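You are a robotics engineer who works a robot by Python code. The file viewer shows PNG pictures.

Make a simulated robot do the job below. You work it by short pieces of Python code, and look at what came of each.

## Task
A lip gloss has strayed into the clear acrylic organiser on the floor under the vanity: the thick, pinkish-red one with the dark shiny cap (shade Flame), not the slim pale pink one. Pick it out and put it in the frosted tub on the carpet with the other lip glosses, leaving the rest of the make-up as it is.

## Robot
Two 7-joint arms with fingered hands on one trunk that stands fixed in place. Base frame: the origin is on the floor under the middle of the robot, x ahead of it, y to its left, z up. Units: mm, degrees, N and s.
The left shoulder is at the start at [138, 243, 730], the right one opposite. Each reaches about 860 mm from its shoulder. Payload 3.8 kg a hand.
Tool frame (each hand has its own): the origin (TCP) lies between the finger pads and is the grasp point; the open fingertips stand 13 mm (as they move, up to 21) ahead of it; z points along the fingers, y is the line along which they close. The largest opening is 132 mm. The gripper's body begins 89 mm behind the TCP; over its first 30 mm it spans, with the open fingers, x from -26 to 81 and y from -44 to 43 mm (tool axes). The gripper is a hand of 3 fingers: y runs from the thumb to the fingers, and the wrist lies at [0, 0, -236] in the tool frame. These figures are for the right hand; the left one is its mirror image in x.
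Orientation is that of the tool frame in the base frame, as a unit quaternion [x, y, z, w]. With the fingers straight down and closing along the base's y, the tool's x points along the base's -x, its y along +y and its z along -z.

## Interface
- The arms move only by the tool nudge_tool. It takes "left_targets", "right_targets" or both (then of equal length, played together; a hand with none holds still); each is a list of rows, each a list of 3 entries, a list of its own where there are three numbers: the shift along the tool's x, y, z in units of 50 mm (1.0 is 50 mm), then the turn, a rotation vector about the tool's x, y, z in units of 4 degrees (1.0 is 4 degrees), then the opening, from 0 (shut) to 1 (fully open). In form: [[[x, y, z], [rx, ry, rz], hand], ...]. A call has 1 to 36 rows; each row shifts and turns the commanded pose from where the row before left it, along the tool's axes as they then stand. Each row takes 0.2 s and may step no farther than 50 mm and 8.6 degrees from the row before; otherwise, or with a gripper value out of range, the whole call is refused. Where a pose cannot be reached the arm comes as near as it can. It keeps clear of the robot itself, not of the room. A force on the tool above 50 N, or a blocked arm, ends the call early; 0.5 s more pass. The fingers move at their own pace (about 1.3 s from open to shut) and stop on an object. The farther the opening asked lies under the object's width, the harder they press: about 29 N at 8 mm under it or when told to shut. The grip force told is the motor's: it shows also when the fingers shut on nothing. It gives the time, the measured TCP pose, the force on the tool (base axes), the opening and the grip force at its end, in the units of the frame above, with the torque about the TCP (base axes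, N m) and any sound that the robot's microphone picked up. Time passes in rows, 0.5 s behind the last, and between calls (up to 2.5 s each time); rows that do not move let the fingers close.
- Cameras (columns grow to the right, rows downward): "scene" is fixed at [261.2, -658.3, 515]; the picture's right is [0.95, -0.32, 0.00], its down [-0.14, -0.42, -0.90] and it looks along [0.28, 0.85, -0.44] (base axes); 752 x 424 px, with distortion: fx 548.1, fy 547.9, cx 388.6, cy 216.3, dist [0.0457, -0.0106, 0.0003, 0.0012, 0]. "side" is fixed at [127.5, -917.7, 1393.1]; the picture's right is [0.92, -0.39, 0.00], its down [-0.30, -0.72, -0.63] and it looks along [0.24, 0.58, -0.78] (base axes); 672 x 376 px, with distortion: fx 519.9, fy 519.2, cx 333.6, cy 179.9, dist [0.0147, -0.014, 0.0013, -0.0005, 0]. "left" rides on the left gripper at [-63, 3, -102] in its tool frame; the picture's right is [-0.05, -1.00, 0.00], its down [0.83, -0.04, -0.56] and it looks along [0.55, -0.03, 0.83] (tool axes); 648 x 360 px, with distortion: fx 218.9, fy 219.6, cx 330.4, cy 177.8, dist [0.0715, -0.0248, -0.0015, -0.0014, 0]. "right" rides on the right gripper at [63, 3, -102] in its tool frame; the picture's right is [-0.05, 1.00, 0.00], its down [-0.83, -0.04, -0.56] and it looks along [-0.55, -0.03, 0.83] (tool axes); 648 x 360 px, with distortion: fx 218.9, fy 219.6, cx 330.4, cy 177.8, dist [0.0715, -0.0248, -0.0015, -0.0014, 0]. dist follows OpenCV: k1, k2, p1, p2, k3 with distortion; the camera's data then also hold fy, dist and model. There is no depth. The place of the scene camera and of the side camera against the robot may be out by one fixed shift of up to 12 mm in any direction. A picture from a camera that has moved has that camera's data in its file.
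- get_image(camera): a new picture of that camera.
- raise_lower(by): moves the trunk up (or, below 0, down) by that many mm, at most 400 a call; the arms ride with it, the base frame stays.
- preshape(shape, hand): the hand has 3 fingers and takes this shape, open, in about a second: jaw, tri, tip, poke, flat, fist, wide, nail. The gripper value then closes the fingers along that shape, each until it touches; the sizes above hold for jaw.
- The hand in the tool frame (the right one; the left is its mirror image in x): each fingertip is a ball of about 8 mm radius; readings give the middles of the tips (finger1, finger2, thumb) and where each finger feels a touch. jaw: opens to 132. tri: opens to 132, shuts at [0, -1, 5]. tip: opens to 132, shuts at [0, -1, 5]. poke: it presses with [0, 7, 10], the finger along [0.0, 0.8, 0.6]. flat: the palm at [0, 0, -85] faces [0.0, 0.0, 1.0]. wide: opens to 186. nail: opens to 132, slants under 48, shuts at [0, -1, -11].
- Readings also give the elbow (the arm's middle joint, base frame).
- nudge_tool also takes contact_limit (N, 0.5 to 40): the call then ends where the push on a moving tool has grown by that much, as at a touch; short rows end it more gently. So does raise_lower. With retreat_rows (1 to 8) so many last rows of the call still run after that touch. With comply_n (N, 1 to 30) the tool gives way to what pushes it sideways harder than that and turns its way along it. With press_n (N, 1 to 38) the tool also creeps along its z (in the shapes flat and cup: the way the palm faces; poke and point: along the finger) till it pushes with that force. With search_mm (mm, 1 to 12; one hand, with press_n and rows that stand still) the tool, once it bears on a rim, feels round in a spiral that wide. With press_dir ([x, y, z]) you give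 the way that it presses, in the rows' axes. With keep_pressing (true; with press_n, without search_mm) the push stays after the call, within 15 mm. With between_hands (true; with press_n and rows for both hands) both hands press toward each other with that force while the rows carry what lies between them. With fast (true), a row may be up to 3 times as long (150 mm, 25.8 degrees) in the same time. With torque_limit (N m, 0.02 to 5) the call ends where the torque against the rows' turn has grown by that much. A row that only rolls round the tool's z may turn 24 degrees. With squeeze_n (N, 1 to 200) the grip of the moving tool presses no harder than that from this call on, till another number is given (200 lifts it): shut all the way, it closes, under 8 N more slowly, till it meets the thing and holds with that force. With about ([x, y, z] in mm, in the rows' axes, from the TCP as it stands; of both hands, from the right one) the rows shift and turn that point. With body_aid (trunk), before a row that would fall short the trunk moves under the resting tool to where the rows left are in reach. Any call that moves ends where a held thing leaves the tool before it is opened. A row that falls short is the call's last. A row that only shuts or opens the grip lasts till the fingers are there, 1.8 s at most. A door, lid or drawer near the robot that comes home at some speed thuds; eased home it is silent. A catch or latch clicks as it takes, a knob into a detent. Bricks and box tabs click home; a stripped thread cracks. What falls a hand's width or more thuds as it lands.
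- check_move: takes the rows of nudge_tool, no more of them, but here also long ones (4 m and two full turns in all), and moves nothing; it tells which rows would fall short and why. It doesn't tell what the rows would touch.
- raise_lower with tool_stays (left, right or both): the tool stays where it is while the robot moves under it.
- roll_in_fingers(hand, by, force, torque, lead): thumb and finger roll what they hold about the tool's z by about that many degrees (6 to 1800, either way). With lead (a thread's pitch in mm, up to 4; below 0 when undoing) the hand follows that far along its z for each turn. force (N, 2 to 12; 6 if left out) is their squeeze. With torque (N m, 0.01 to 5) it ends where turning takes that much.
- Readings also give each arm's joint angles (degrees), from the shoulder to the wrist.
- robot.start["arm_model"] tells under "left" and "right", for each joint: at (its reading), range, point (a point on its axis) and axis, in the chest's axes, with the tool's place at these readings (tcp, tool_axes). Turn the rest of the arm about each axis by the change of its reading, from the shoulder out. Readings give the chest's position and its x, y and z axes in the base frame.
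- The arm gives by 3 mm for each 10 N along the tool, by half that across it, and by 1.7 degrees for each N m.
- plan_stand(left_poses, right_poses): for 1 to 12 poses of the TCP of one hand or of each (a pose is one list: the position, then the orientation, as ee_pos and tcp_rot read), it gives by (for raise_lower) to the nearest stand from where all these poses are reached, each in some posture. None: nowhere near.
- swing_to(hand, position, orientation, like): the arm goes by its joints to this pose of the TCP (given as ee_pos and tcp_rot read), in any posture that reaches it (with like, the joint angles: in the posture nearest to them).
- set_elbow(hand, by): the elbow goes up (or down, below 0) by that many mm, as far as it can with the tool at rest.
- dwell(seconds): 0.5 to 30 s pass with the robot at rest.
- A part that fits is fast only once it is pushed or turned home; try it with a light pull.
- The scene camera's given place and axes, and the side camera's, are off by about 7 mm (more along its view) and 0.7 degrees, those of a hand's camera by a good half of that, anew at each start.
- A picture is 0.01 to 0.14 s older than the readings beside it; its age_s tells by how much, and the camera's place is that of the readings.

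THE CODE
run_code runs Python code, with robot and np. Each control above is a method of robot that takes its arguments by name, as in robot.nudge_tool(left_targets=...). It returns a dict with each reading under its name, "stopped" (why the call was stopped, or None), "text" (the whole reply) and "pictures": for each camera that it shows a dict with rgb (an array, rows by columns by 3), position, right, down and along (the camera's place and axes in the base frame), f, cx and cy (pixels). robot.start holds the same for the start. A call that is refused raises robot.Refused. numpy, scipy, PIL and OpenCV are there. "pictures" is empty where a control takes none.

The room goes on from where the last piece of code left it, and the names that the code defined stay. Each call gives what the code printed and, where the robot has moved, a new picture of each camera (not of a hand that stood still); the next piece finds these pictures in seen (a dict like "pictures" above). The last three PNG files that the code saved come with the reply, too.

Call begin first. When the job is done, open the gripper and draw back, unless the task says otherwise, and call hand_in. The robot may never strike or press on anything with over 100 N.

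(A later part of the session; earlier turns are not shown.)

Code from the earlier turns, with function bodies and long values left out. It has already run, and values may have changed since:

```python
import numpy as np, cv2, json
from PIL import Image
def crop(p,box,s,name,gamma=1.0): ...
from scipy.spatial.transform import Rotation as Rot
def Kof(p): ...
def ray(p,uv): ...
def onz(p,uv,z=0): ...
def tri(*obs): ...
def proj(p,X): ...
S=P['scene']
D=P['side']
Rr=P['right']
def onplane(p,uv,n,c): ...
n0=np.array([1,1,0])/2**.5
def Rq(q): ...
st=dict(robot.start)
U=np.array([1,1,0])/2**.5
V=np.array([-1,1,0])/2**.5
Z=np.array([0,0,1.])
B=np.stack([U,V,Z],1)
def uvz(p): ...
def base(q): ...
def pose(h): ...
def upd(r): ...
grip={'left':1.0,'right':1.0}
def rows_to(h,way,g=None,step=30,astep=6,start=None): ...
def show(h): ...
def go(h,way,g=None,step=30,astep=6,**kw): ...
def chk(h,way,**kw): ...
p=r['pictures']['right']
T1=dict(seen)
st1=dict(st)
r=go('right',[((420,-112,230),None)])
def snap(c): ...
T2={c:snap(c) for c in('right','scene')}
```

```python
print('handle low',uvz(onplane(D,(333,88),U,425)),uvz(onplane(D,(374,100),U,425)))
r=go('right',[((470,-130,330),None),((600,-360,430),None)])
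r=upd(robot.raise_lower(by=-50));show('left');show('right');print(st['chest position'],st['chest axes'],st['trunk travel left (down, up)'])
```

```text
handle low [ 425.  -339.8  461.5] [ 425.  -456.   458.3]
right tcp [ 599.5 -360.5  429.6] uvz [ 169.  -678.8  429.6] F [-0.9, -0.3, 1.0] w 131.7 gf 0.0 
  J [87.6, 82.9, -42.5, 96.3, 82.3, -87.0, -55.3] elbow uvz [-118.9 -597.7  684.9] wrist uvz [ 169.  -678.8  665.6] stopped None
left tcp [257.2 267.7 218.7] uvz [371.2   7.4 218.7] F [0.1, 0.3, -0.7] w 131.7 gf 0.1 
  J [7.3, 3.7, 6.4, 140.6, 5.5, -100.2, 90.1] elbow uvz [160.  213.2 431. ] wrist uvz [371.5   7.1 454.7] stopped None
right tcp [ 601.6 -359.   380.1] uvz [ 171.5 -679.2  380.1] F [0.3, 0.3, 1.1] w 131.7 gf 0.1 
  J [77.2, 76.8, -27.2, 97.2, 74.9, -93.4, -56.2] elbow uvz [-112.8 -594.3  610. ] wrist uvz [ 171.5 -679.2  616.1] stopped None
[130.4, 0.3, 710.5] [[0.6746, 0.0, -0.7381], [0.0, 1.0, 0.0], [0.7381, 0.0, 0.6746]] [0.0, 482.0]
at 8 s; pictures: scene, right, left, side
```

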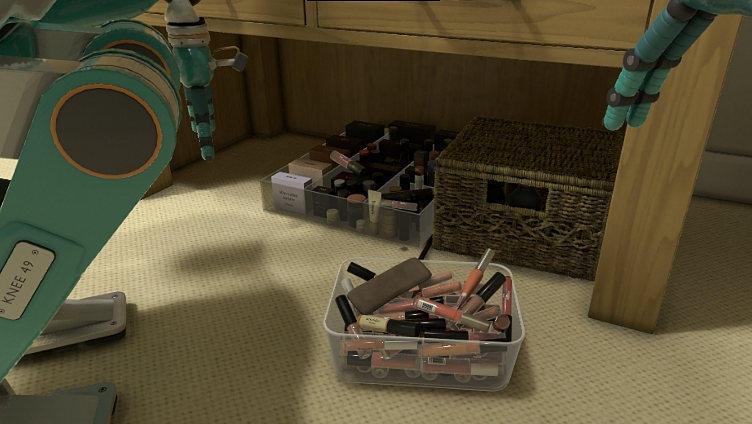

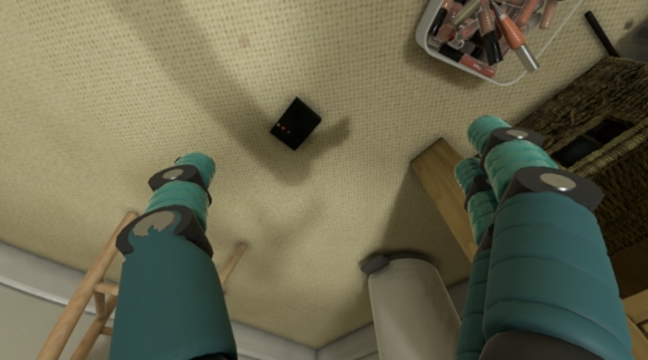

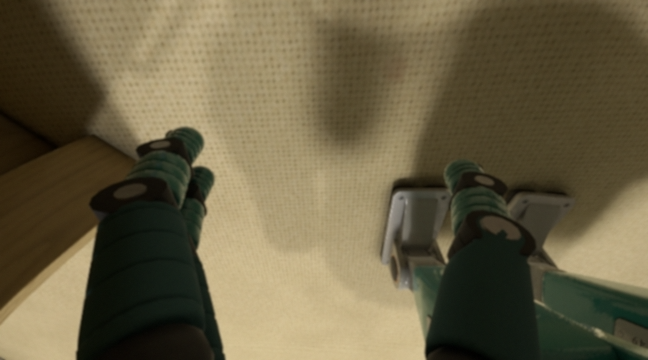

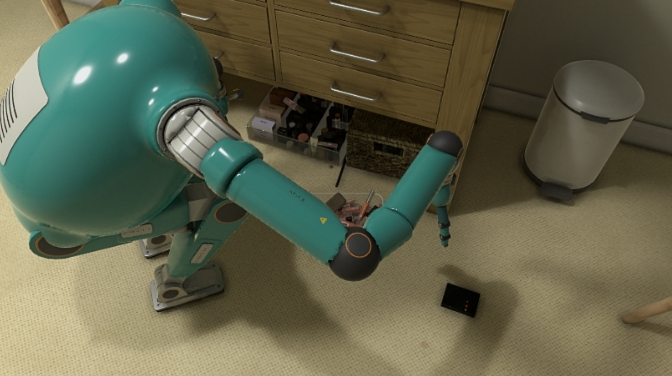

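```python
def Rt(tilt,yaw=0,side=0):
    # tilt: fingers lean toward +u ; y = up/back ; x=+v ; side: turn about tool y ; yaw about vertical
    t=np.radians(tilt)
    z=U*np.sin(t)-Z*np.cos(t); y=U*np.cos(t)+Z*np.sin(t); x=np.cross(y,z)
    R=np.stack([x,y,z],1)
    return Rot.from_euler('z',yaw,degrees=True).as_matrix()@R@Rot.from_euler('y',side,degrees=True).as_matrix()
def wp(w,R): return (base(w)+236*R[:,2],R)
UF,ZA=452,368
def dvan(q):
    q=np.atleast_2d(q); return np.hypot(np.maximum(UF-q[:,0],0),np.maximum(ZA-q[:,2],0))
def clear(h='left'):
    p,R=pose(h);w=uvz(p-236*R[:,2]);e=uvz(st[h+'_elbow']);t=uvz(p)
    s=np.linspace(0,1,30)[:,None]
    print('  axis dist to vanity: forearm %.0f hand %.0f cam %.0f'%(dvan(e+(w-e)*s).min(),dvan(w+(t-w)*s).min(),dvan(uvz(p+R@np.array([-63,3,-102])))[0]))
way=[wp((360,0,400),Rt(0)),wp((365,-30,345),Rt(25))]
print([uvz(w[0]) for w in way])
chk('left',way+[wp((378,-80,315),Rt(50)),wp((382,-105,310),Rt(55)),wp((488,-98,271),Rt(45))],g=0.4)
r=go('left',way[:1],g=0.4,step=20,astep=5);clear()
```

```text
[array([360.,  -0., 164.]), array([464.7, -30. , 131.1])]
every row is in reach
left fingertips at the last pose, as now bent (base frame): [[582.0, 424.0, 152.0], [565.0, 441.0, 152.0], [498.0, 358.0, 48.0]]
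left tcp [255.7 254.7 162. ] uvz [360.9  -0.7 162. ] F [0.2, 0.9, -0.4] w 52.5 gf 0.1 
  J [7.5, 19.7, -6.4, 130.3, 9.1, -87.6, 63.9] elbow uvz [227.5 261.2 437.3] wrist uvz [360.9  -0.7 398. ] stopped None
  axis dist to vanity: forearm 91 hand 91 cam 136
at 11 s; pictures: scene, left, side
```

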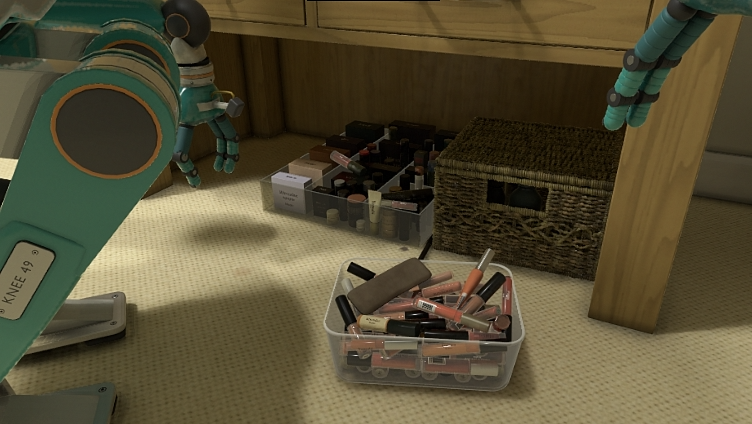

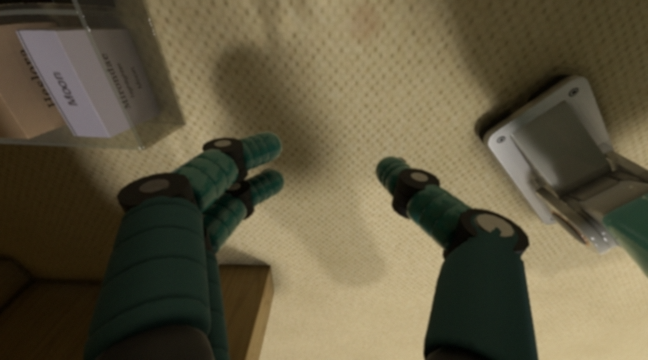

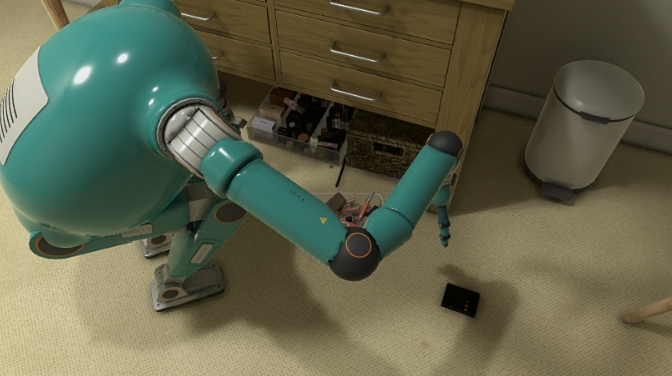

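```python
r=go('left',[wp((362,-40,360),Rt(28))],step=20,astep=5);clear()
r=go('left',[wp((370,-100,328),Rt(50))],step=20,astep=5);clear()
L1={c:snap(c) for c in('left','scene')};sL1=dict(st)
crop(L1['left'],(100,0,460,240),4,'a.png',0.55)
```

```text
left tcp [362.1 305.5 152.5] uvz [472.1 -40.  152.5] F [0.3, 0.7, -0.1] w 52.8 gf 0.1 
  J [14.9, 18.3, -10.5, 120.9, -20.0, -75.1, 71.2] elbow uvz [242.5 227.3 413.9] wrist uvz [361.4 -39.8 361. ] stopped None
  axis dist to vanity: forearm 91 hand 83 cam 126
left tcp [460.  319.9 176.4] uvz [551.5 -99.1 176.4] F [0.5, 0.5, 0.4] w 52.8 gf 0.0 
  J [25.6, 16.0, -13.8, 109.3, -44.5, -70.9, 81.1] elbow uvz [266.2 175.5 386.6] wrist uvz [371.  -99.1 328.5] stopped None
  axis dist to vanity: forearm 90 hand 82 cam 123
at 14 s; pictures: scene, left, side, a.png
```

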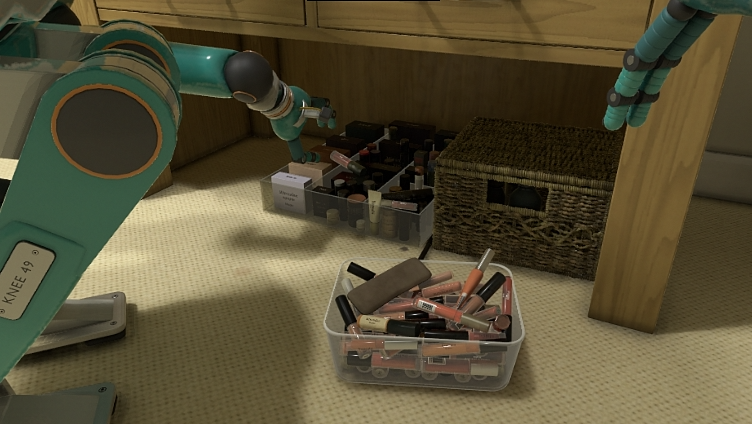

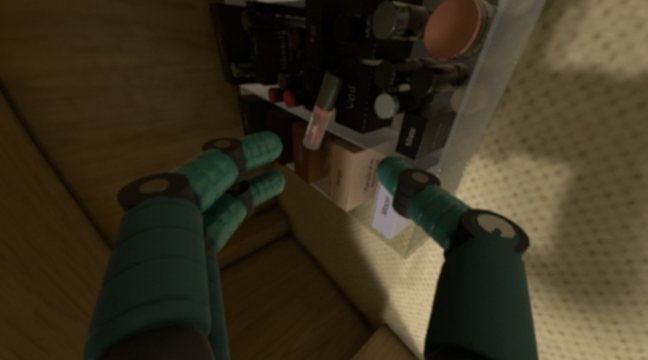

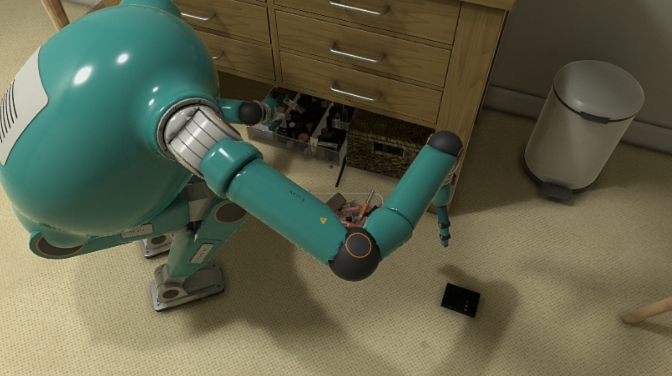

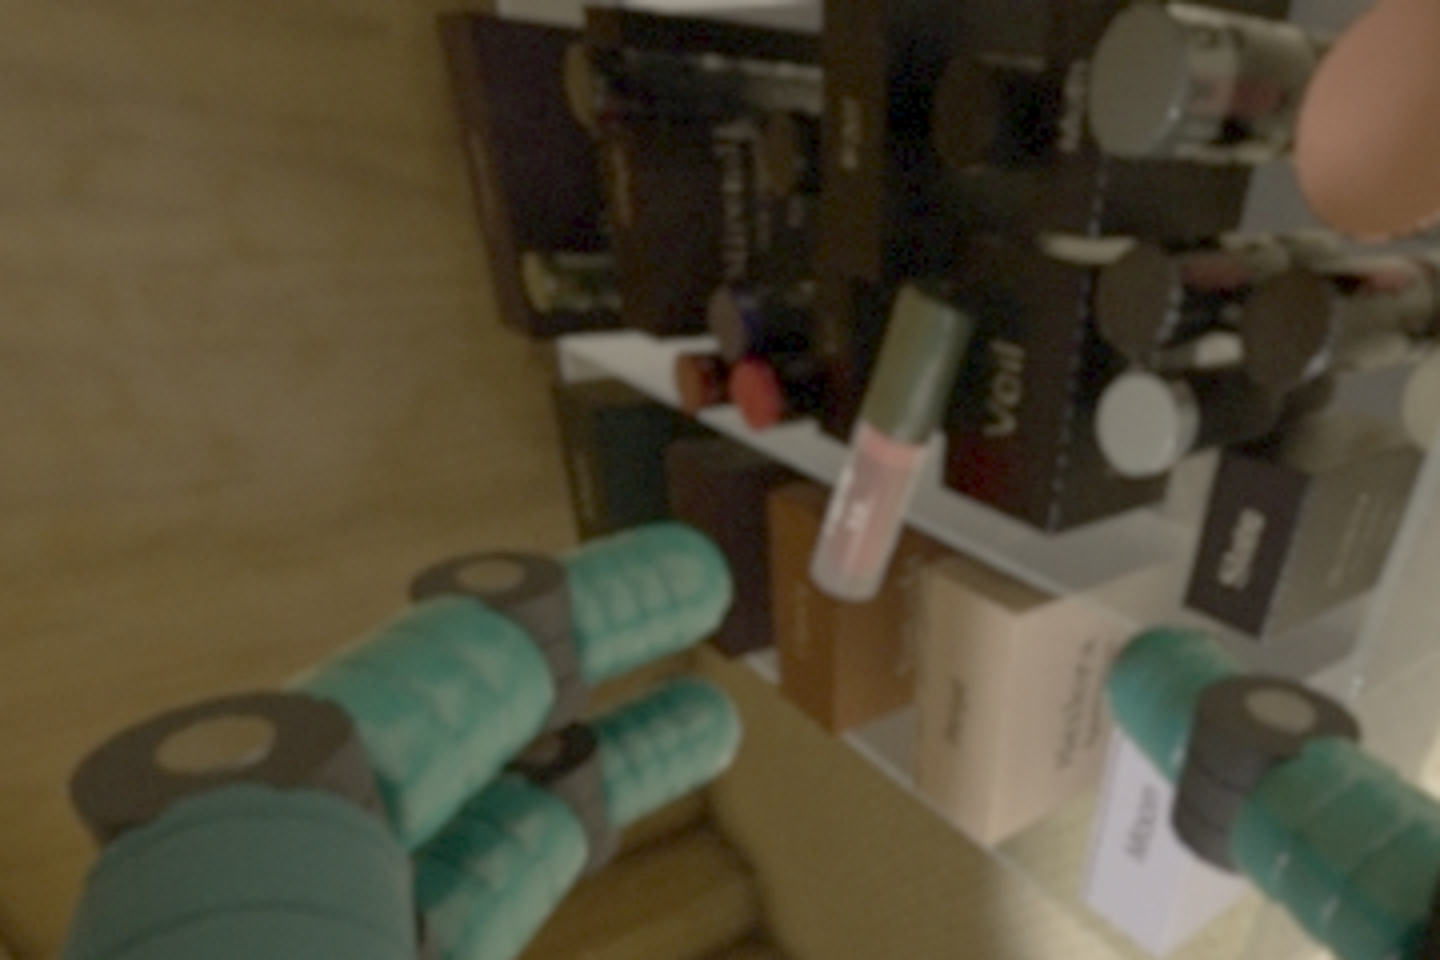

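```python
def c4(x,y,o=(100,0),s=4): return (o[0]+(x+.5)/s-.5,o[1]+(y+.5)/s-.5)
def cs(x,y): return c4(x,y,(240,90),5)
for n,a,b in [('pink end',(848,575),(466,325)),('joint',(897,430),(548,372)),('cap end',(935,305),(618,406)),('silver top',(1135,423),(497,458)),('red top',(752,393),(621,308)),('salmon',(1375,125),(583,538))]:
    x,e=tri((L1['left'],c4(*a)),(S,cs(*b)));print(n,uvz(x),e)
r=go('left',[wp((400,-165,320),Rt(52))],step=20,astep=5);clear()
L2={c:snap(c) for c in('left','scene')};sL2=dict(st)
crop(L2['left'],(100,0,460,240),4,'a.png',0.55)
```

```text
pink end [628.3 -71.5 129.9] [3.5, 3.5]
joint [ 634.7 -103.4  112.2] [1.2, 1.2]
cap end [ 643.3 -129.    97.4] [1.1, 1.1]
silver top [ 578.9 -114.5   96.8] [3.3, 3.3]
red top [ 697.3 -100.2  117.1] [2.6, 2.6]
salmon [ 557.4 -163.8   80.6] [2.0, 2.0]
left tcp [531.9 296.4 174.4] uvz [ 585.7 -166.5  174.4] F [0.9, 0.8, 0.2] w 52.8 gf 0.1 
  J [37.7, 13.9, -13.4, 98.8, -45.5, -72.1, 80.1] elbow uvz [296.4 110.2 368.2] wrist uvz [ 400.2 -166.6  320.3] stopped None
  axis dist to vanity: forearm 70 hand 70 cam 128
at 15 s; pictures: scene, left, side, a.png
```

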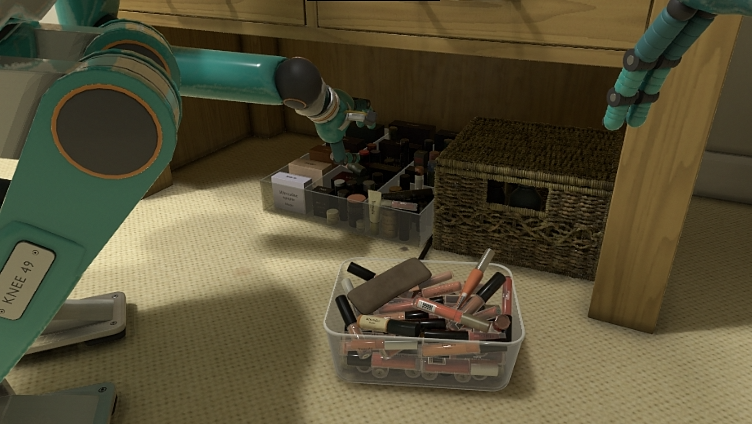

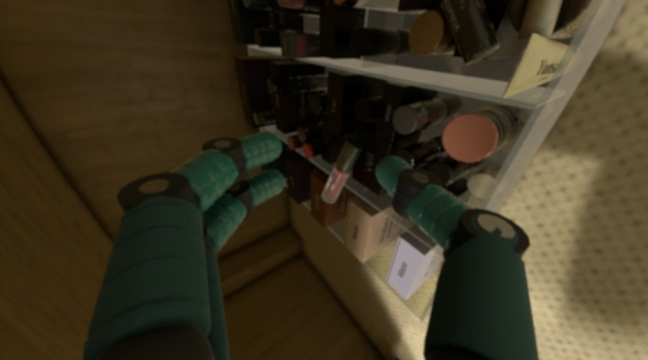

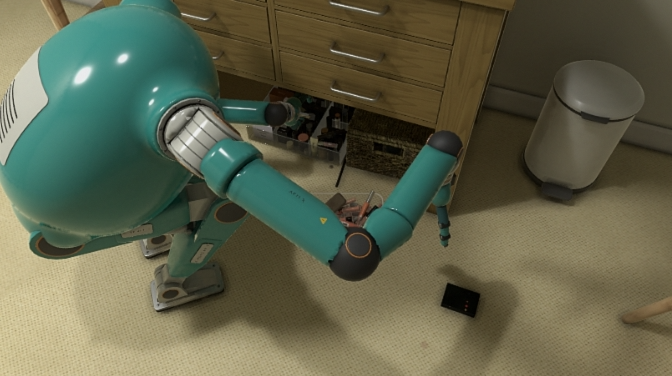

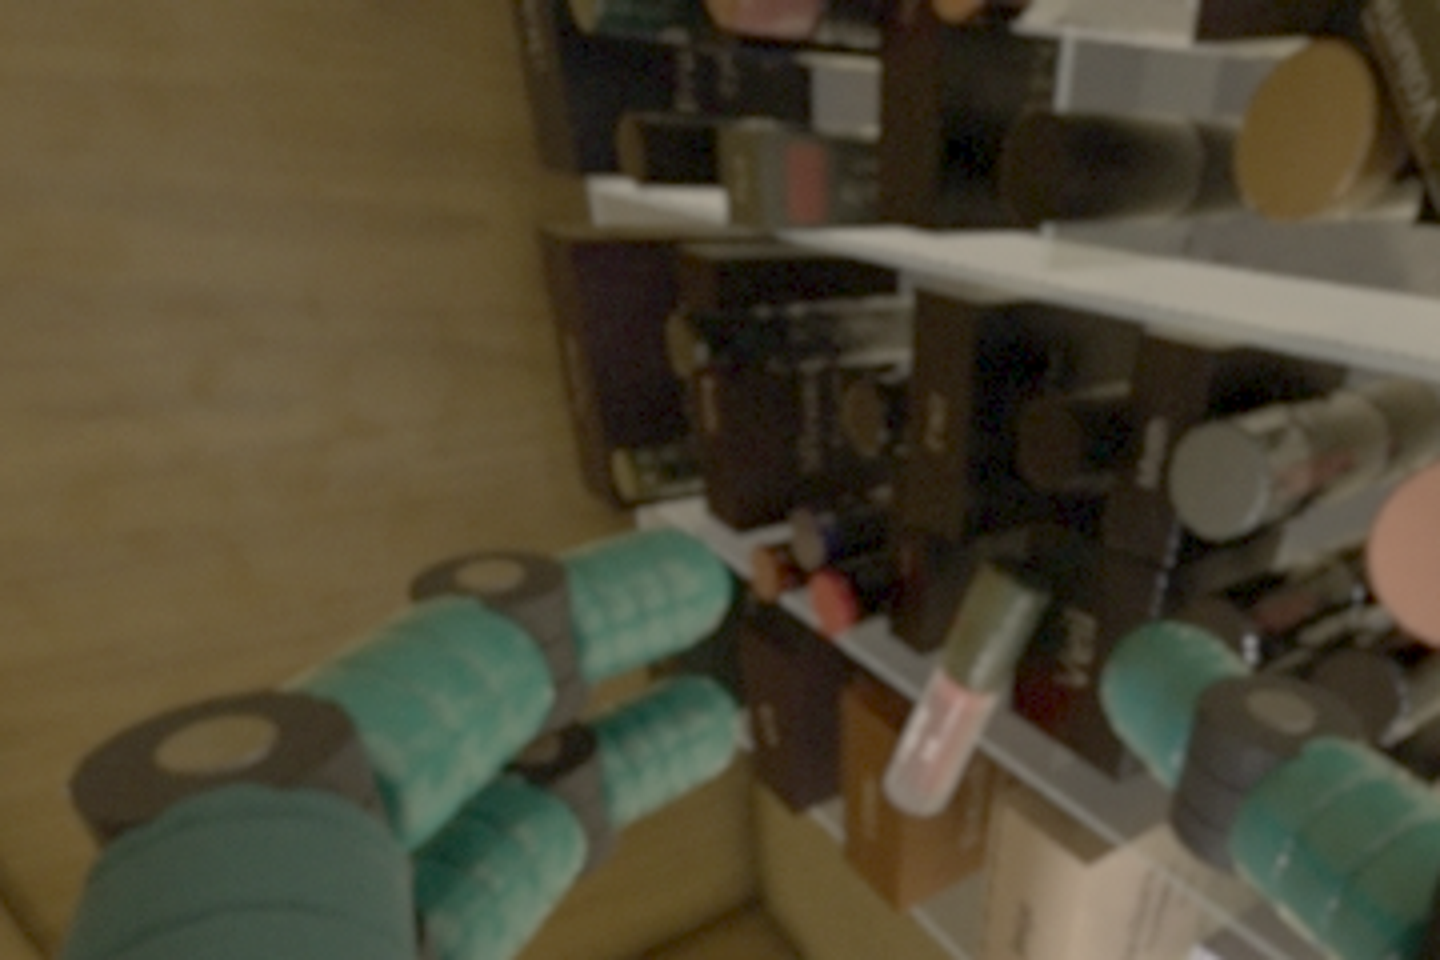

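```python
F={'pink end':((848,575),(918,790)),'joint':((897,432),(968,682)),'cap end':((935,305),(1012,585)),'silver top':((1135,423),None),'red top':((752,393),(832,603)),'brown top':((695,382),(768,572)),'purple top':((728,320),(808,538)),'grey top':((1138,80),(1215,480)),'dark top':((965,118),(1048,440)),
'beige FR':((1015,612),(1090,862)),'beige FL':((990,845),None),'orange FL':((838,733),(903,908)),'voil FL':((1053,530),(1120,778))}
for n,(a,b) in F.items():
    if b: x,e=tri((L1['left'],c4(*a)),(L2['left'],c4(*b)));print(n,uvz(x),e)
p,R=pose('left');tips=np.array(st['left_fingertips'])@R.T+p
print(st['left_fingertips'])
uv=proj(L2['left'],tips);print((uv-[100,0]+.5)*4-.5)
print({k:v for k,v in L2['left'].items() if k!='rgb'})
print((L2['left']['position']-p)@R)
```

```text
pink end [687.5 -41.4  88.9] [0.3, 0.3]
joint [674.  -89.4  82.1] [0.8, 0.8]
cap end [ 666.4 -123.3   76.2] [0.3, 0.3]
red top [752.  -82.5  81.8] [0.5, 0.5]
brown top [801.8 -74.6  78.8] [0.7, 0.7]
purple top [ 765.5 -103.    82.3] [0.1, 0.1]
grey top [ 609.7 -170.4   78.1] [0.5, 0.5]
dark top [ 664.9 -163.    71.1] [0.0, 0.0]
beige FR [621.6 -53.4  78.4] [0.7, 0.7]
orange FL [702.2  32.5  81.7] [0.2, 0.2]
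voil FL [630.4 -69.6  58. ] [0.2, 0.2]
[[-12.1, 33.8, 5.5], [11.5, 33.7, 5.7], [0.5, -35.2, 4.7]]
[[ 670.8  574.6]
 [ 689.9  722.2]
 [1172.   682.5]]
{'position': array([522. , 196.8, 239. ]), 'right': array([-0.4, -0.5, -0.8]), 'down': array([-0.9,  0.3,  0.3]), 'along': array([ 0.1,  0.8, -0.5]), 'f': 218.9, 'cx': 330.4, 'cy': 177.8, 'fy': 219.6, 'dist': array([ 0.1, -0. , -0. , -0. ,  0. ]), 'model': 'radial', 'age_s': 0.024}
[ -63.4    3.2 -100.8]
at 15 s; pictures: none, as the robot has not moved
```

```python
r=go('left',[wp((420,-150,305),Rt(56)),wp((462,-135,302),Rt(56))],step=15,astep=5);clear()
L3={c:snap(c) for c in('left','scene','side')};sL3=dict(st)
crop(L3['left'],(200,0,560,240),4,'a.png',0.55)
crop(L3['scene'],(240,20,480,220),5,'c.png',0.6)
r=go('left',[wp((445,-70,300),Rt(56))],step=15,astep=5);clear()
L4={c:snap(c) for c in('left','scene','side')};sL4=dict(st)
crop(L4['left'],(200,0,560,240),4,'b.png',0.55)
```

```text
left tcp [561.  370.2 170. ] uvz [ 658.5 -134.9  170. ] F [-0.2, -0.8, -0.6] w 52.8 gf 0.0 
  J [38.8, 20.5, -8.6, 93.1, -43.5, -64.3, 83.4] elbow uvz [335.1 127.8 373.4] wrist uvz [ 462.  -134.6  300.8] stopped None
  axis dist to vanity: forearm 53 hand 67 cam 139
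left tcp [501.  402.6 168.3] uvz [638.9 -69.6 168.3] F [0.3, -1.3, 0.3] w 52.8 gf 0.1 
  J [28.4, 23.1, -7.3, 100.4, -43.3, -61.6, 85.7] elbow uvz [309.6 184.9 392.4] wrist uvz [443.  -69.  299.9] stopped None
  axis dist to vanity: forearm 61 hand 69 cam 140
at 18 s; pictures: scene, left, side, a.png, c.png, b.png
```

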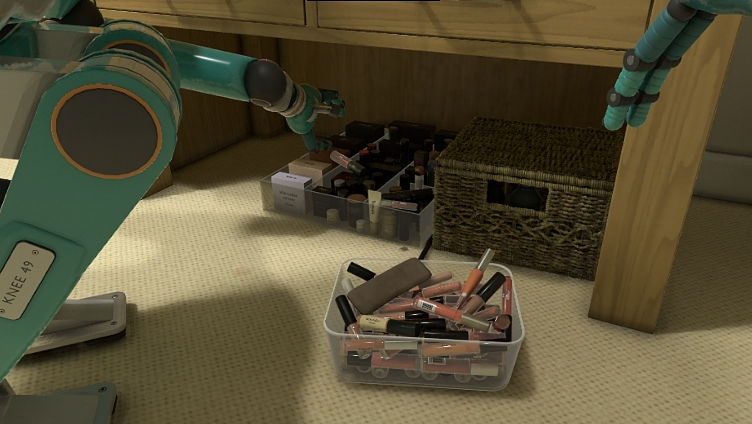

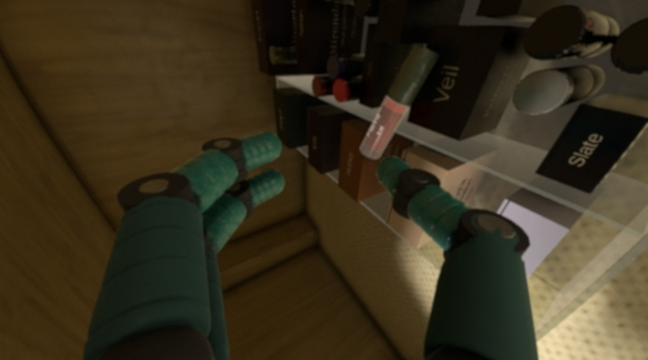

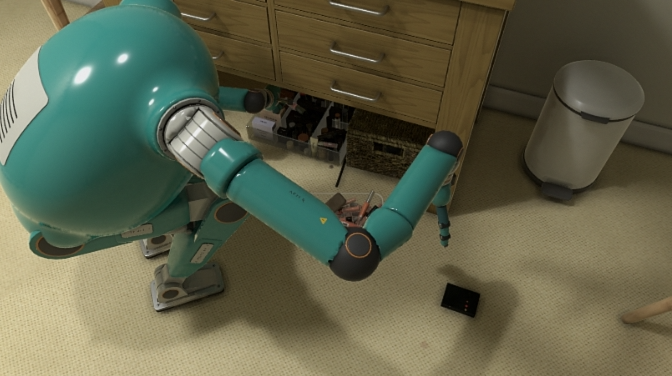

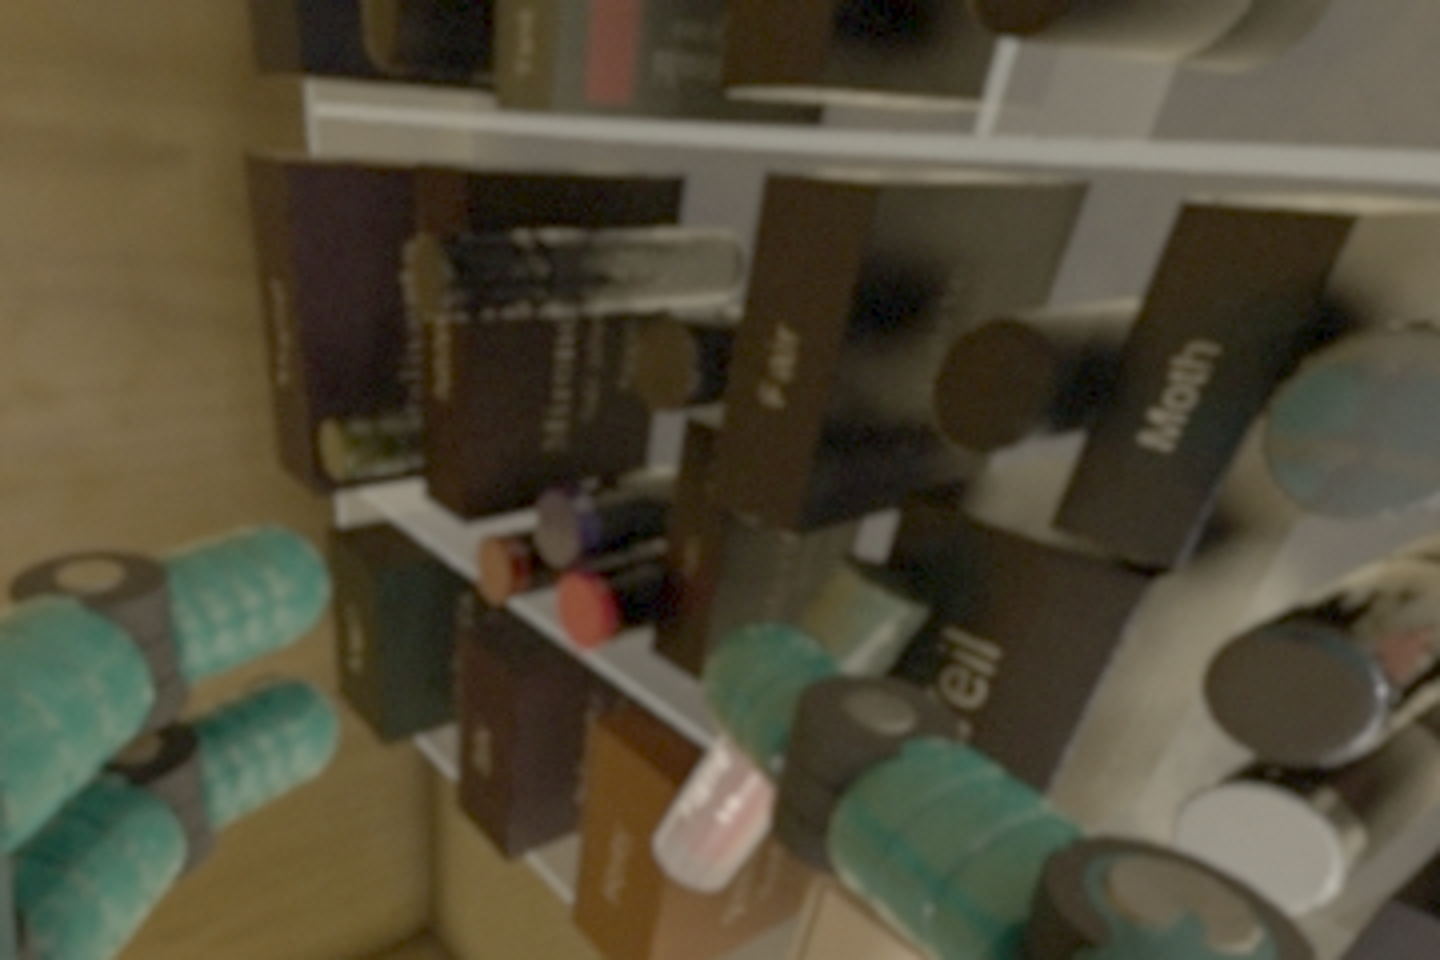

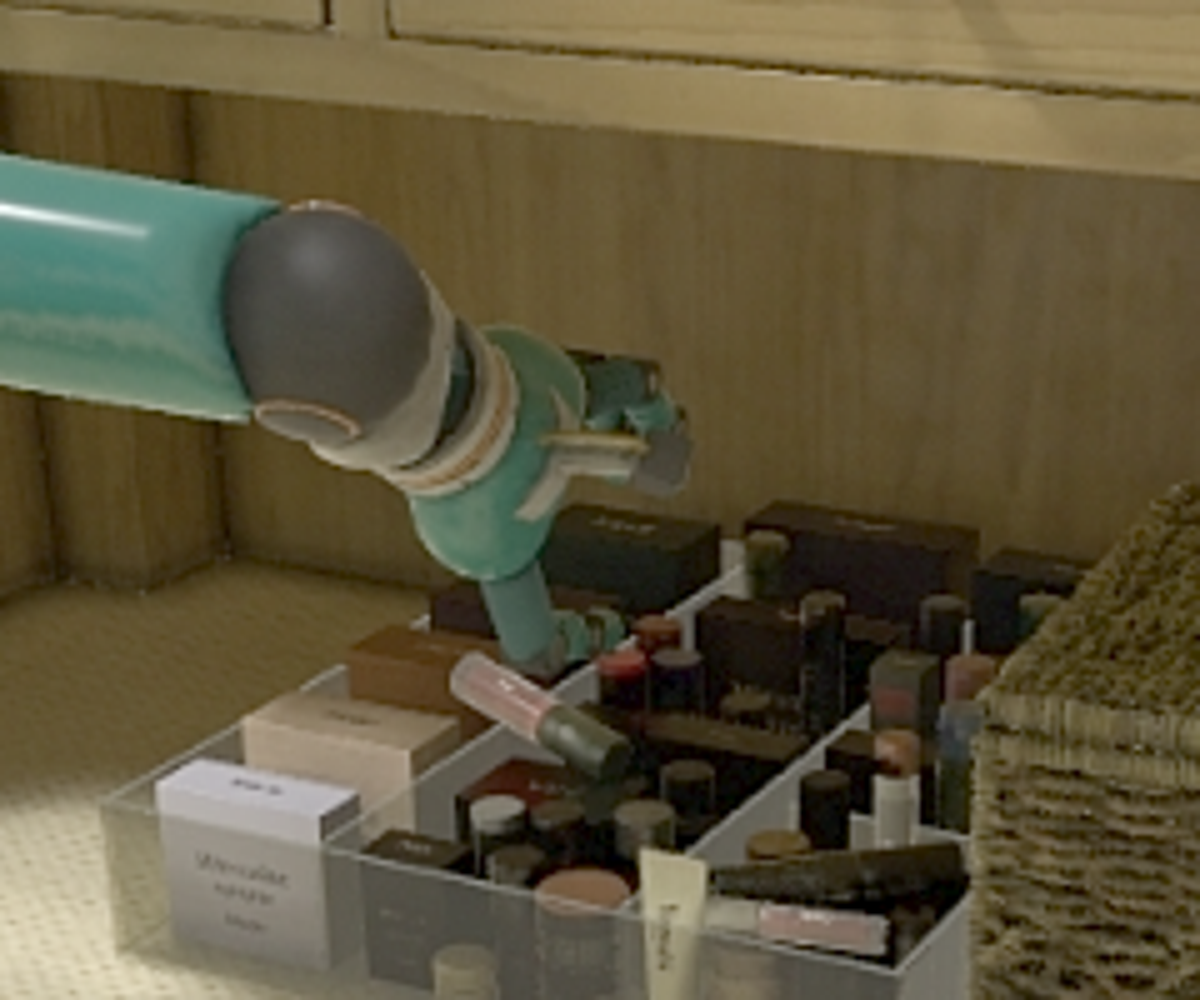

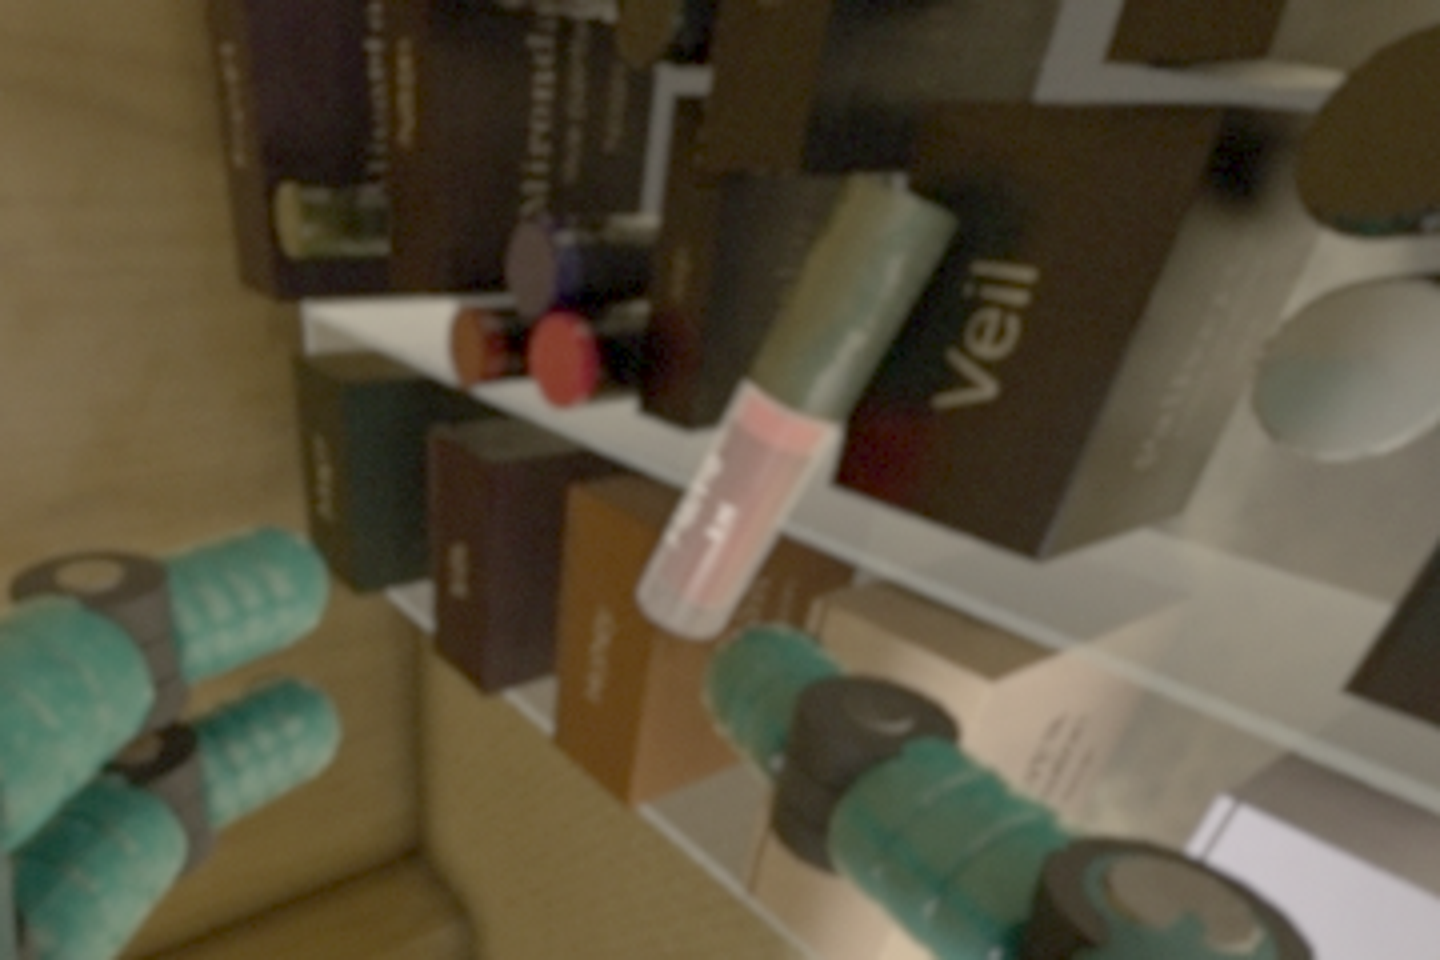

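```python
from scipy.optimize import least_squares
def d4(x,y): return c4(x,y,(200,0),4)
Ls=[(L1,sL1,c4),(L2,sL2,c4),(L3,sL3,d4),(L4,sL4,d4)]
F={'pink end':[(848,575),(918,790),(700,848),(682,603),(464,323)],
'joint':[(897,432),(968,682),None,(792,408),(548,372)],
'cap end':[(935,300),(1012,580),None,(903,200),(620,407)],
'silver top':[(1135,423),None,(1260,846),(1362,368),(497,458)],
'red top':[(752,393),(832,603),(583,608),(556,359),(621,308)],
'brown top':[(692,382),(766,572),(496,569),(466,348),(657,273)],
'purple top':[(724,320),(806,538),(558,527),(531,268),(676,308)],
'grey top':[(1138,80),(1215,480),(1375,420),None,(644,460)],
'dark top':[(965,118),(1048,440),(996,385),None,(688,420)],
'dark2 top':[(1135,300),None,(1292,693),None,(556,460)],
'beige FR':[(1015,612),(1090,862),None,(992,682),(412,402)],
'orange FL':[(838,733),(903,908),None,(634,802),(347,298)],
'orange BR':[(770,487),(845,685),(598,720),(568,486),None],
'veil FL':[(1053,530),(1120,778),None,(1037,556),None],
'veil FR':[None,None,(1150,573),(1222,108),None],
'plum FL':[None,(802,810),(508,857),(487,693),(430,243)],
'green FL':[None,None,(385,745),(360,592),(528,178)],
'moon BR':[None,None,None,(1226,797),(358,445)],
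}
def adj(p,x,R=None):
    q=dict(p);dR=Rot.from_rotvec(np.radians(x[3:6])).as_matrix()
    if R is not None: dR=R@dR@R.T; t=R@x[:3]
    else: t=x[:3]
    q['position']=p['position']+t
    for k in('right','down','along'): q[k]=dR@p[k]
    return q
def tipsof(s,h): return np.array(s[h+'_fingertips'])@Rq(s[h+'_tcp_rot']).T+np.array(s[h+'_ee_pos'])
SC=[(tipsof(robot.start,'right'),np.array([(490.4,65.6),(507,64.5),(571.6,90.5)])),
    (tipsof(st1,'right'),np.array([c4(196,317,(360,120),8),c4(332,303,(360,120),8),c4(645,695,(360,120),8)])),
    (tipsof(sL3,'left')[2:],np.array([c4(603,628,(240,20),5)]))]
names=list(F)
X0=[]
for n in names:
    ob=[(Ls[i][0]['left'],Ls[i][2](*F[n][i])) for i in range(4) if F[n][i]]
    if len(ob)<2: ob.append((S,cs(*F[n][4])))
    x,e=tri(*ob);X0.append(x);print(n,uvz(x),e)
def res(x):
    xl,xs=x[:6],x[6:12];X=x[12:].reshape(-1,3);r=[xl[:3]/2.5,xl[3:]/.3,xs[:3]/6,xs[3:]/.5]
    Sa=adj(S,xs);La=[adj(l['left'],xl,Rq(s['left_tcp_rot'])) for l,s,_ in Ls]
    for j,n in enumerate(names):
        for i in range(4):
            if F[n][i]: r.append((proj(La[i],X[j])[0]-Ls[i][2](*F[n][i]))/1.0)
        if F[n][4]: r.append((proj(Sa,X[j])[0]-cs(*F[n][4]))/0.8)
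    for T,uv in SC: r.append((proj(Sa,T)-uv).ravel()/1.0)
    r.append((proj(La[1],tipsof(sL2,'left'))-np.array([c4(672,582),c4(690,730),c4(1168,685)])).ravel()/1.5)
    return np.concatenate(r)
o=least_squares(res,np.r_[np.zeros(12),np.ravel(X0)],loss='soft_l1')
xl,xs=o.x[:6],o.x[6:12];print(xl,xs,np.sqrt(np.mean(o.fun**2)))
X=dict(zip(names,o.x[12:].reshape(-1,3)))
for n in names: print(n,uvz(X[n]))
Sa=adj(S,xs)
for T,uv in SC: print(proj(Sa,T)-uv)
```

```text
pink end [689.2 -40.9  87.6] [0.5, 1.0, 1.5, 1.2]
joint [676.  -88.4  80.7] [1.1, 0.6, 0.6]
cap end [ 667.9 -124.    75.1] [0.3, 0.2, 0.1]
silver top [ 595.7 -111.2   76.5] [0.7, 0.8, 0.5]
red top [754.5 -81.7  81. ] [0.1, 1.1, 0.5, 1.6]
brown top [802.8 -74.6  80. ] [1.1, 0.2, 0.2, 1.3]
purple top [ 769.2 -101.6   81.4] [0.8, 0.4, 0.5, 0.9]
grey top [ 609.3 -170.7   78.6] [0.5, 0.6, 0.5]
dark top [ 659.4 -164.2   75.7] [1.1, 1.2, 1.2]
dark2 top [ 602.1 -134.5   75.8] [0.5, 0.5]
beige FR [621.5 -53.3  78.5] [0.7, 0.6, 0.2]
orange FL [701.9  31.8  81.9] [0.5, 0.3, 0.6]
orange BR [738.9 -53.9  85.1] [0.2, 1.3, 1.7, 2.0]
veil FL [631.5 -68.9  56.9] [0.4, 0.4, 0.4]
veil FR [ 631.3 -137.5   57.5] [0.6, 0.6]
plum FL [783.2  38.4  81.4] [2.0, 1.2, 1.3]
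green FL [857.2  26.   97.9] [0.4, 0.4]
moon BR [580.2 -50.7  86.9] [6.7, 6.7]
[-0.9 -0.7 -0.3  0.  -0.   0.4] [-2.2  2.3  2.4 -0.8  0.3 -0.7] 0.5754085627454835
pink end [689.  -41.8  88.4]
joint [677.1 -88.5  79.5]
cap end [ 668.9 -124.4   73. ]
silver top [ 595.4 -111.2   75.8]
red top [754.1 -82.8  81.4]
brown top [801.5 -76.4  81.3]
purple top [ 770.8 -101.9   80.1]
grey top [ 608.3 -171.3   79.2]
dark top [ 657.3 -165.2   77. ]
dark2 top [ 601.5 -134.9   75.7]
beige FR [620.9 -54.1  79.4]
orange FL [700.4  28.8  84.5]
orange BR [738.1 -55.1  86. ]
veil FL [631.3 -69.3  57.3]
veil FR [ 631.  -137.6   56.9]
plum FL [780.8  34.7  84.9]
green FL [858.7  25.4  97.9]
moon BR [584.7 -50.2  73. ]
[[ 0.  -0.3]
 [ 0.1 -0.3]
 [ 0.4  1.7]]
[[-0.9  0.1]
 [-0.4 -0.3]
 [ 0.  -0.9]]
[[-0.4  0.7]]
at 18 s; pictures: none, as the robot has not moved
```

```python
La=[adj(l['left'],xl,Rq(s['left_tcp_rot'])) for l,s,_ in Ls]
def T4(*pts):
    x,e=tri(*[(La[i],Ls[i][2](*q)) for i,q in enumerate(pts) if q]);return uvz(x),e
print('box behind BL',T4(None,(893,632),(657,655),(642,410)))
print('box behind FL',T4(None,(928,650),None,(693,428)))
print('fair FL',T4((880,280),(965,538),(802,530),(802,170)))
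print('fair FR',T4(None,(980,303),(876,186),None))
print('divider back',T4((562,345),(640,515),(340,497),(306,306)))
# divider top edge: intersect planes from two views
def plane(p,a,b):
    o,d1=ray(p,a);_,d2=ray(p,b);n=np.cross(d1,d2);n/=np.linalg.norm(n);return n,n@o
for uv in [(850,560),(1100,652),(1400,785)]:
    n,c=plane(Sa,cs(330,492),cs(490,385)); print('divider',uvz(onplane(La[3],d4(*uv),n,c)))
n,c=plane(La[1],c4(870,660),c4(1120,838))
for uv in [(850,560),(1100,652)]: print('divider b',uvz(onplane(La[3],d4(*uv),n,c)))
for c in (445,455,465):
    print('apron',c,uvz(onplane(Sa,c4(190,90,(240,20),5),U,c)),uvz(onplane(Sa,c4(1190,178,(240,20),5),U,c)),uvz(onplane(Sa,c4(790,345,(480,0),5),U,c)))
print('corner',uvz(tri((Sa,c4(806,257,(480,0),5)),(Rr,(343,326)))[0]))
p,R=pose('left')
for n,uv,xx in [('thumb dip',(880,712),-11),('thumb pip',(1180,895),-13),('f dip',(92,574),-22),('f pip',(-185,745),-24)]:
    q=onplane(La[3],d4(*uv),R[:,0],R[:,0]@p+xx);print(n,(q-p)@R)
# gloss silhouette
def sil(p,a,b,c,d):
    n1,c1=plane(p,a,b);n2,c2=plane(p,c,d);return n1,c1,n2,c2
SIL=[(La[3],d4(745,385),d4(640,585)),(La[3],d4(838,428),d4(727,625)),(La[0],c4(858,425),c4(812,565)),(La[0],c4(933,445),c4(882,590)),(La[1],c4(938,672),c4(887,778)),(La[1],c4(1000,700),c4(945,803)),(La[2],d4(715,745),d4(655,835)),(La[2],d4(775,830),d4(738,878))]
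def rs(x):
    A=base((x[0],-88,x[1]));Bq=base((x[2],-45,x[3]));r=[]
    a=(Bq-A)/np.linalg.norm(Bq-A)
    for p,u1,u2 in SIL:
        for uu in(u1,u2):
            o,d=ray(p,uu);n=np.cross(d,a);n/=np.linalg.norm(n);r.append(abs(n@(A-o))-x[4])
    return r
o=least_squares(rs,[677,80,689,88,10]);print(o.x,o.fun)
```

```text
box behind BL (array([737.3, -72. ,  65. ]), [1.2, 1.2, 0.5])
box behind FL (array([724.5, -69.7,  58.3]), [0.3, 0.3])
fair FL (array([ 691.9, -127.2,   73. ]), [1.2, 0.8, 1.0, 0.3])
fair FR (array([ 693.8, -190.8,   71.4]), [0.1, 0.1])
divider back (array([892.1, -73.5,  95.3]), [1.7, 0.4, 1.4, 0.5])
divider [663.2 -58.4  67.2]
divider [610.2 -62.6  70.1]
divider [569.8 -60.9  68.6]
divider b [662.  -59.3  69.1]
divider b [609.2 -64.   73.2]
apron 445 [ 445.  -102.9  374.3] [ 445.  -426.4  374.7] [ 445.  -622.1  374.2]
apron 455 [455.  -95.4 372.3] [ 455.  -423.4  372.7] [ 455.  -621.7  372.3]
apron 465 [465.  -87.9 370.3] [ 465.  -420.3  370.8] [ 465.  -621.4  370.3]
corner [ 469.2 -620.8  390.7]
thumb dip [-11.  -39.2 -18.2]
thumb pip [-13.  -53.4 -47.7]
f dip [-22.   48.4 -13.7]
f pip [-24.   53.6 -48.2]
[678.   78.3 686.5  89.8  11.1] [-0.3  0.4 -1.4 -0.5  0.1 -0.1  0.2  1.6 -0.7  0.4 -0.3 -1.3 -0.3  0.4  1.1  0.6]
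at 18 s; pictures: none, as the robot has not moved
```

```python
UF,ZA=455,370
a=base((0.22,1,0.24));a/=np.linalg.norm(a)
G=base((677.5,-88,78.7))
def Rg(t,a=a):
    f=np.cross(a,Z);f/=np.linalg.norm(f)   # horizontal, into the vanity
    up=np.cross(f,a)
    t=np.radians(t);z=f*np.sin(t)-up*np.cos(t);y=np.cross(z,a)
    return np.stack([a,y,z],1)
for t,b in((45,55),(42,45),(38,25),(35,0),(32,0)):
    R=Rg(t);p=G-(b+3)*R[:,2];print(t,b,uvz(p),'wrist',uvz(p-236*R[:,2]))
r=upd(robot.set_elbow(hand='left',by=-40));show('left');clear()
R=Rg(45);p=G-58*R[:,2]+3*R[:,1]
chk('left',[(p,R),(G-3*Rg(35)[:,2],Rg(35))],g=0.3)
```

```text
45 55 [635.4 -88.3 118.6] wrist [464.3 -89.7 281.1]
42 45 [644.4 -89.  113.4] wrist [481.6 -94.2 284.2]
38 25 [659.6 -89.2 100.2] wrist [508.6 -99.4 281.2]
35 0 [675.7 -88.2  81.1] wrist [ 534.  -102.2  269.3]
32 0 [675.8 -88.2  81.2] wrist [ 543.9 -106.   276. ]
left tcp [501.5 402.5 168.2] uvz [639.2 -70.  168.2] F [0.4, -0.1, -0.5] w 52.8 gf 0.0 
  J [29.0, 4.0, 10.3, 100.3, -48.8, -46.7, 68.0] elbow uvz [231.  126.8 376.7] wrist uvz [443.5 -69.6 300. ] stopped None
  axis dist to vanity: forearm 70 hand 71 cam 142
every row is in reach
left fingertips at the last pose, as now bent (base frame): [[574.0, 420.0, 93.0], [562.0, 440.0, 99.0], [515.0, 406.0, 58.0]]
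at 19 s; pictures: scene, side
```

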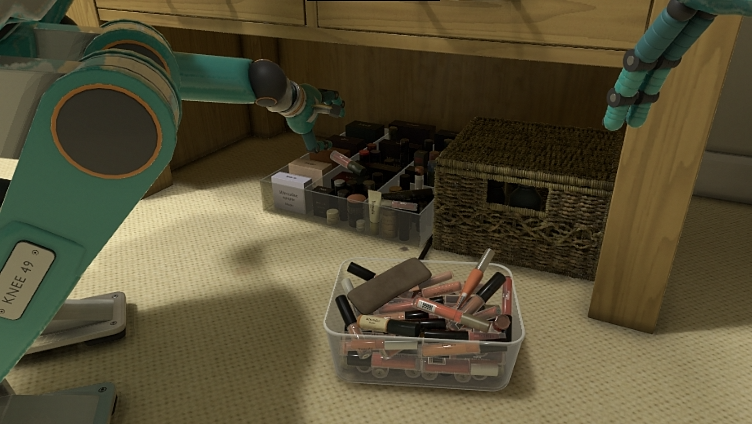

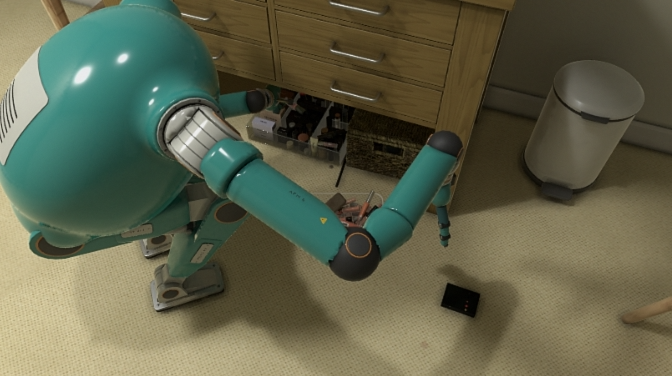

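```python
R=Rg(45);p=G-58*R[:,2]+7*R[:,1]
r=go('left',[pose('left')],g=0.3)
r=go('left',[(p,R)],step=8,astep=2.5);clear()
def gl_overlay(pic,s,G,a,name,box=(200,0,560,240),sc=4,extra=None):
    q=adj(pic,xl,Rq(s['left_tcp_rot']))
    im=(255*(pic['rgb']/255.)**.55).astype(np.uint8)[box[1]:box[3],box[0]:box[2]]
    im=cv2.resize(im,None,fx=sc,fy=sc,interpolation=cv2.INTER_CUBIC)
    def P2(X): return ((proj(q,X)-box[:2]+.5)*sc-.5).astype(int)
    n=np.cross(a,G-q['position']);n/=np.linalg.norm(n)
    for k in(-10.7,0,10.7):
        for u in P2([G+a*t+n*k for t in np.linspace(-38,50,12)]): cv2.circle(im,tuple(map(int,u)),2,(0,255,0),-1)
    for u in P2(tipsof(s,'left')): cv2.circle(im,tuple(map(int,u)),4,(255,0,0),-1)
    cv2.circle(im,tuple(map(int,P2([G])[0])),5,(255,255,0),-1)
    Image.fromarray(im).save(name)
L5={c:snap(c) for c in('left','scene')};sL5=dict(st)
gl_overlay(L5['left'],sL5,G,a,'a.png',box=(180,20,500,260))
crop(L5['scene'],(200,20,440,220),5,'c.png',0.6)
p,R=pose('left');print('G in tool',(G-p)@R,st['left_fingertips'])
```

```text
left tcp [501.4 402.2 168.1] uvz [638.9 -70.1 168.1] F [0.6, -0.3, 0.2] w 35.4 gf 0.2 
  J [28.9, 4.1, 10.2, 100.3, -48.9, -46.8, 68.3] elbow uvz [234.3 126.1 375.6] wrist uvz [442.9 -69.6 299.5] stopped None
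left tcp [517.3 389.7 123.5] uvz [641.3 -90.2 123.5] F [0.5, -0.1, 0.2] w 38.0 gf 0.0 
  J [34.3, 10.6, 6.1, 92.7, -36.8, -53.6, 50.1] elbow uvz [278.3 123.3 372. ] wrist uvz [469.9 -91.9 285.7] stopped None
  axis dist to vanity: forearm 71 hand 84 cam 189
G in tool [-0.6 -7.9 57.1] [[-11.6, 27.9, 6.1], [11.8, 28.3, 6.5], [0.2, -27.9, 4.1]]
at 23 s; pictures: scene, left, side, a.png, c.png
```

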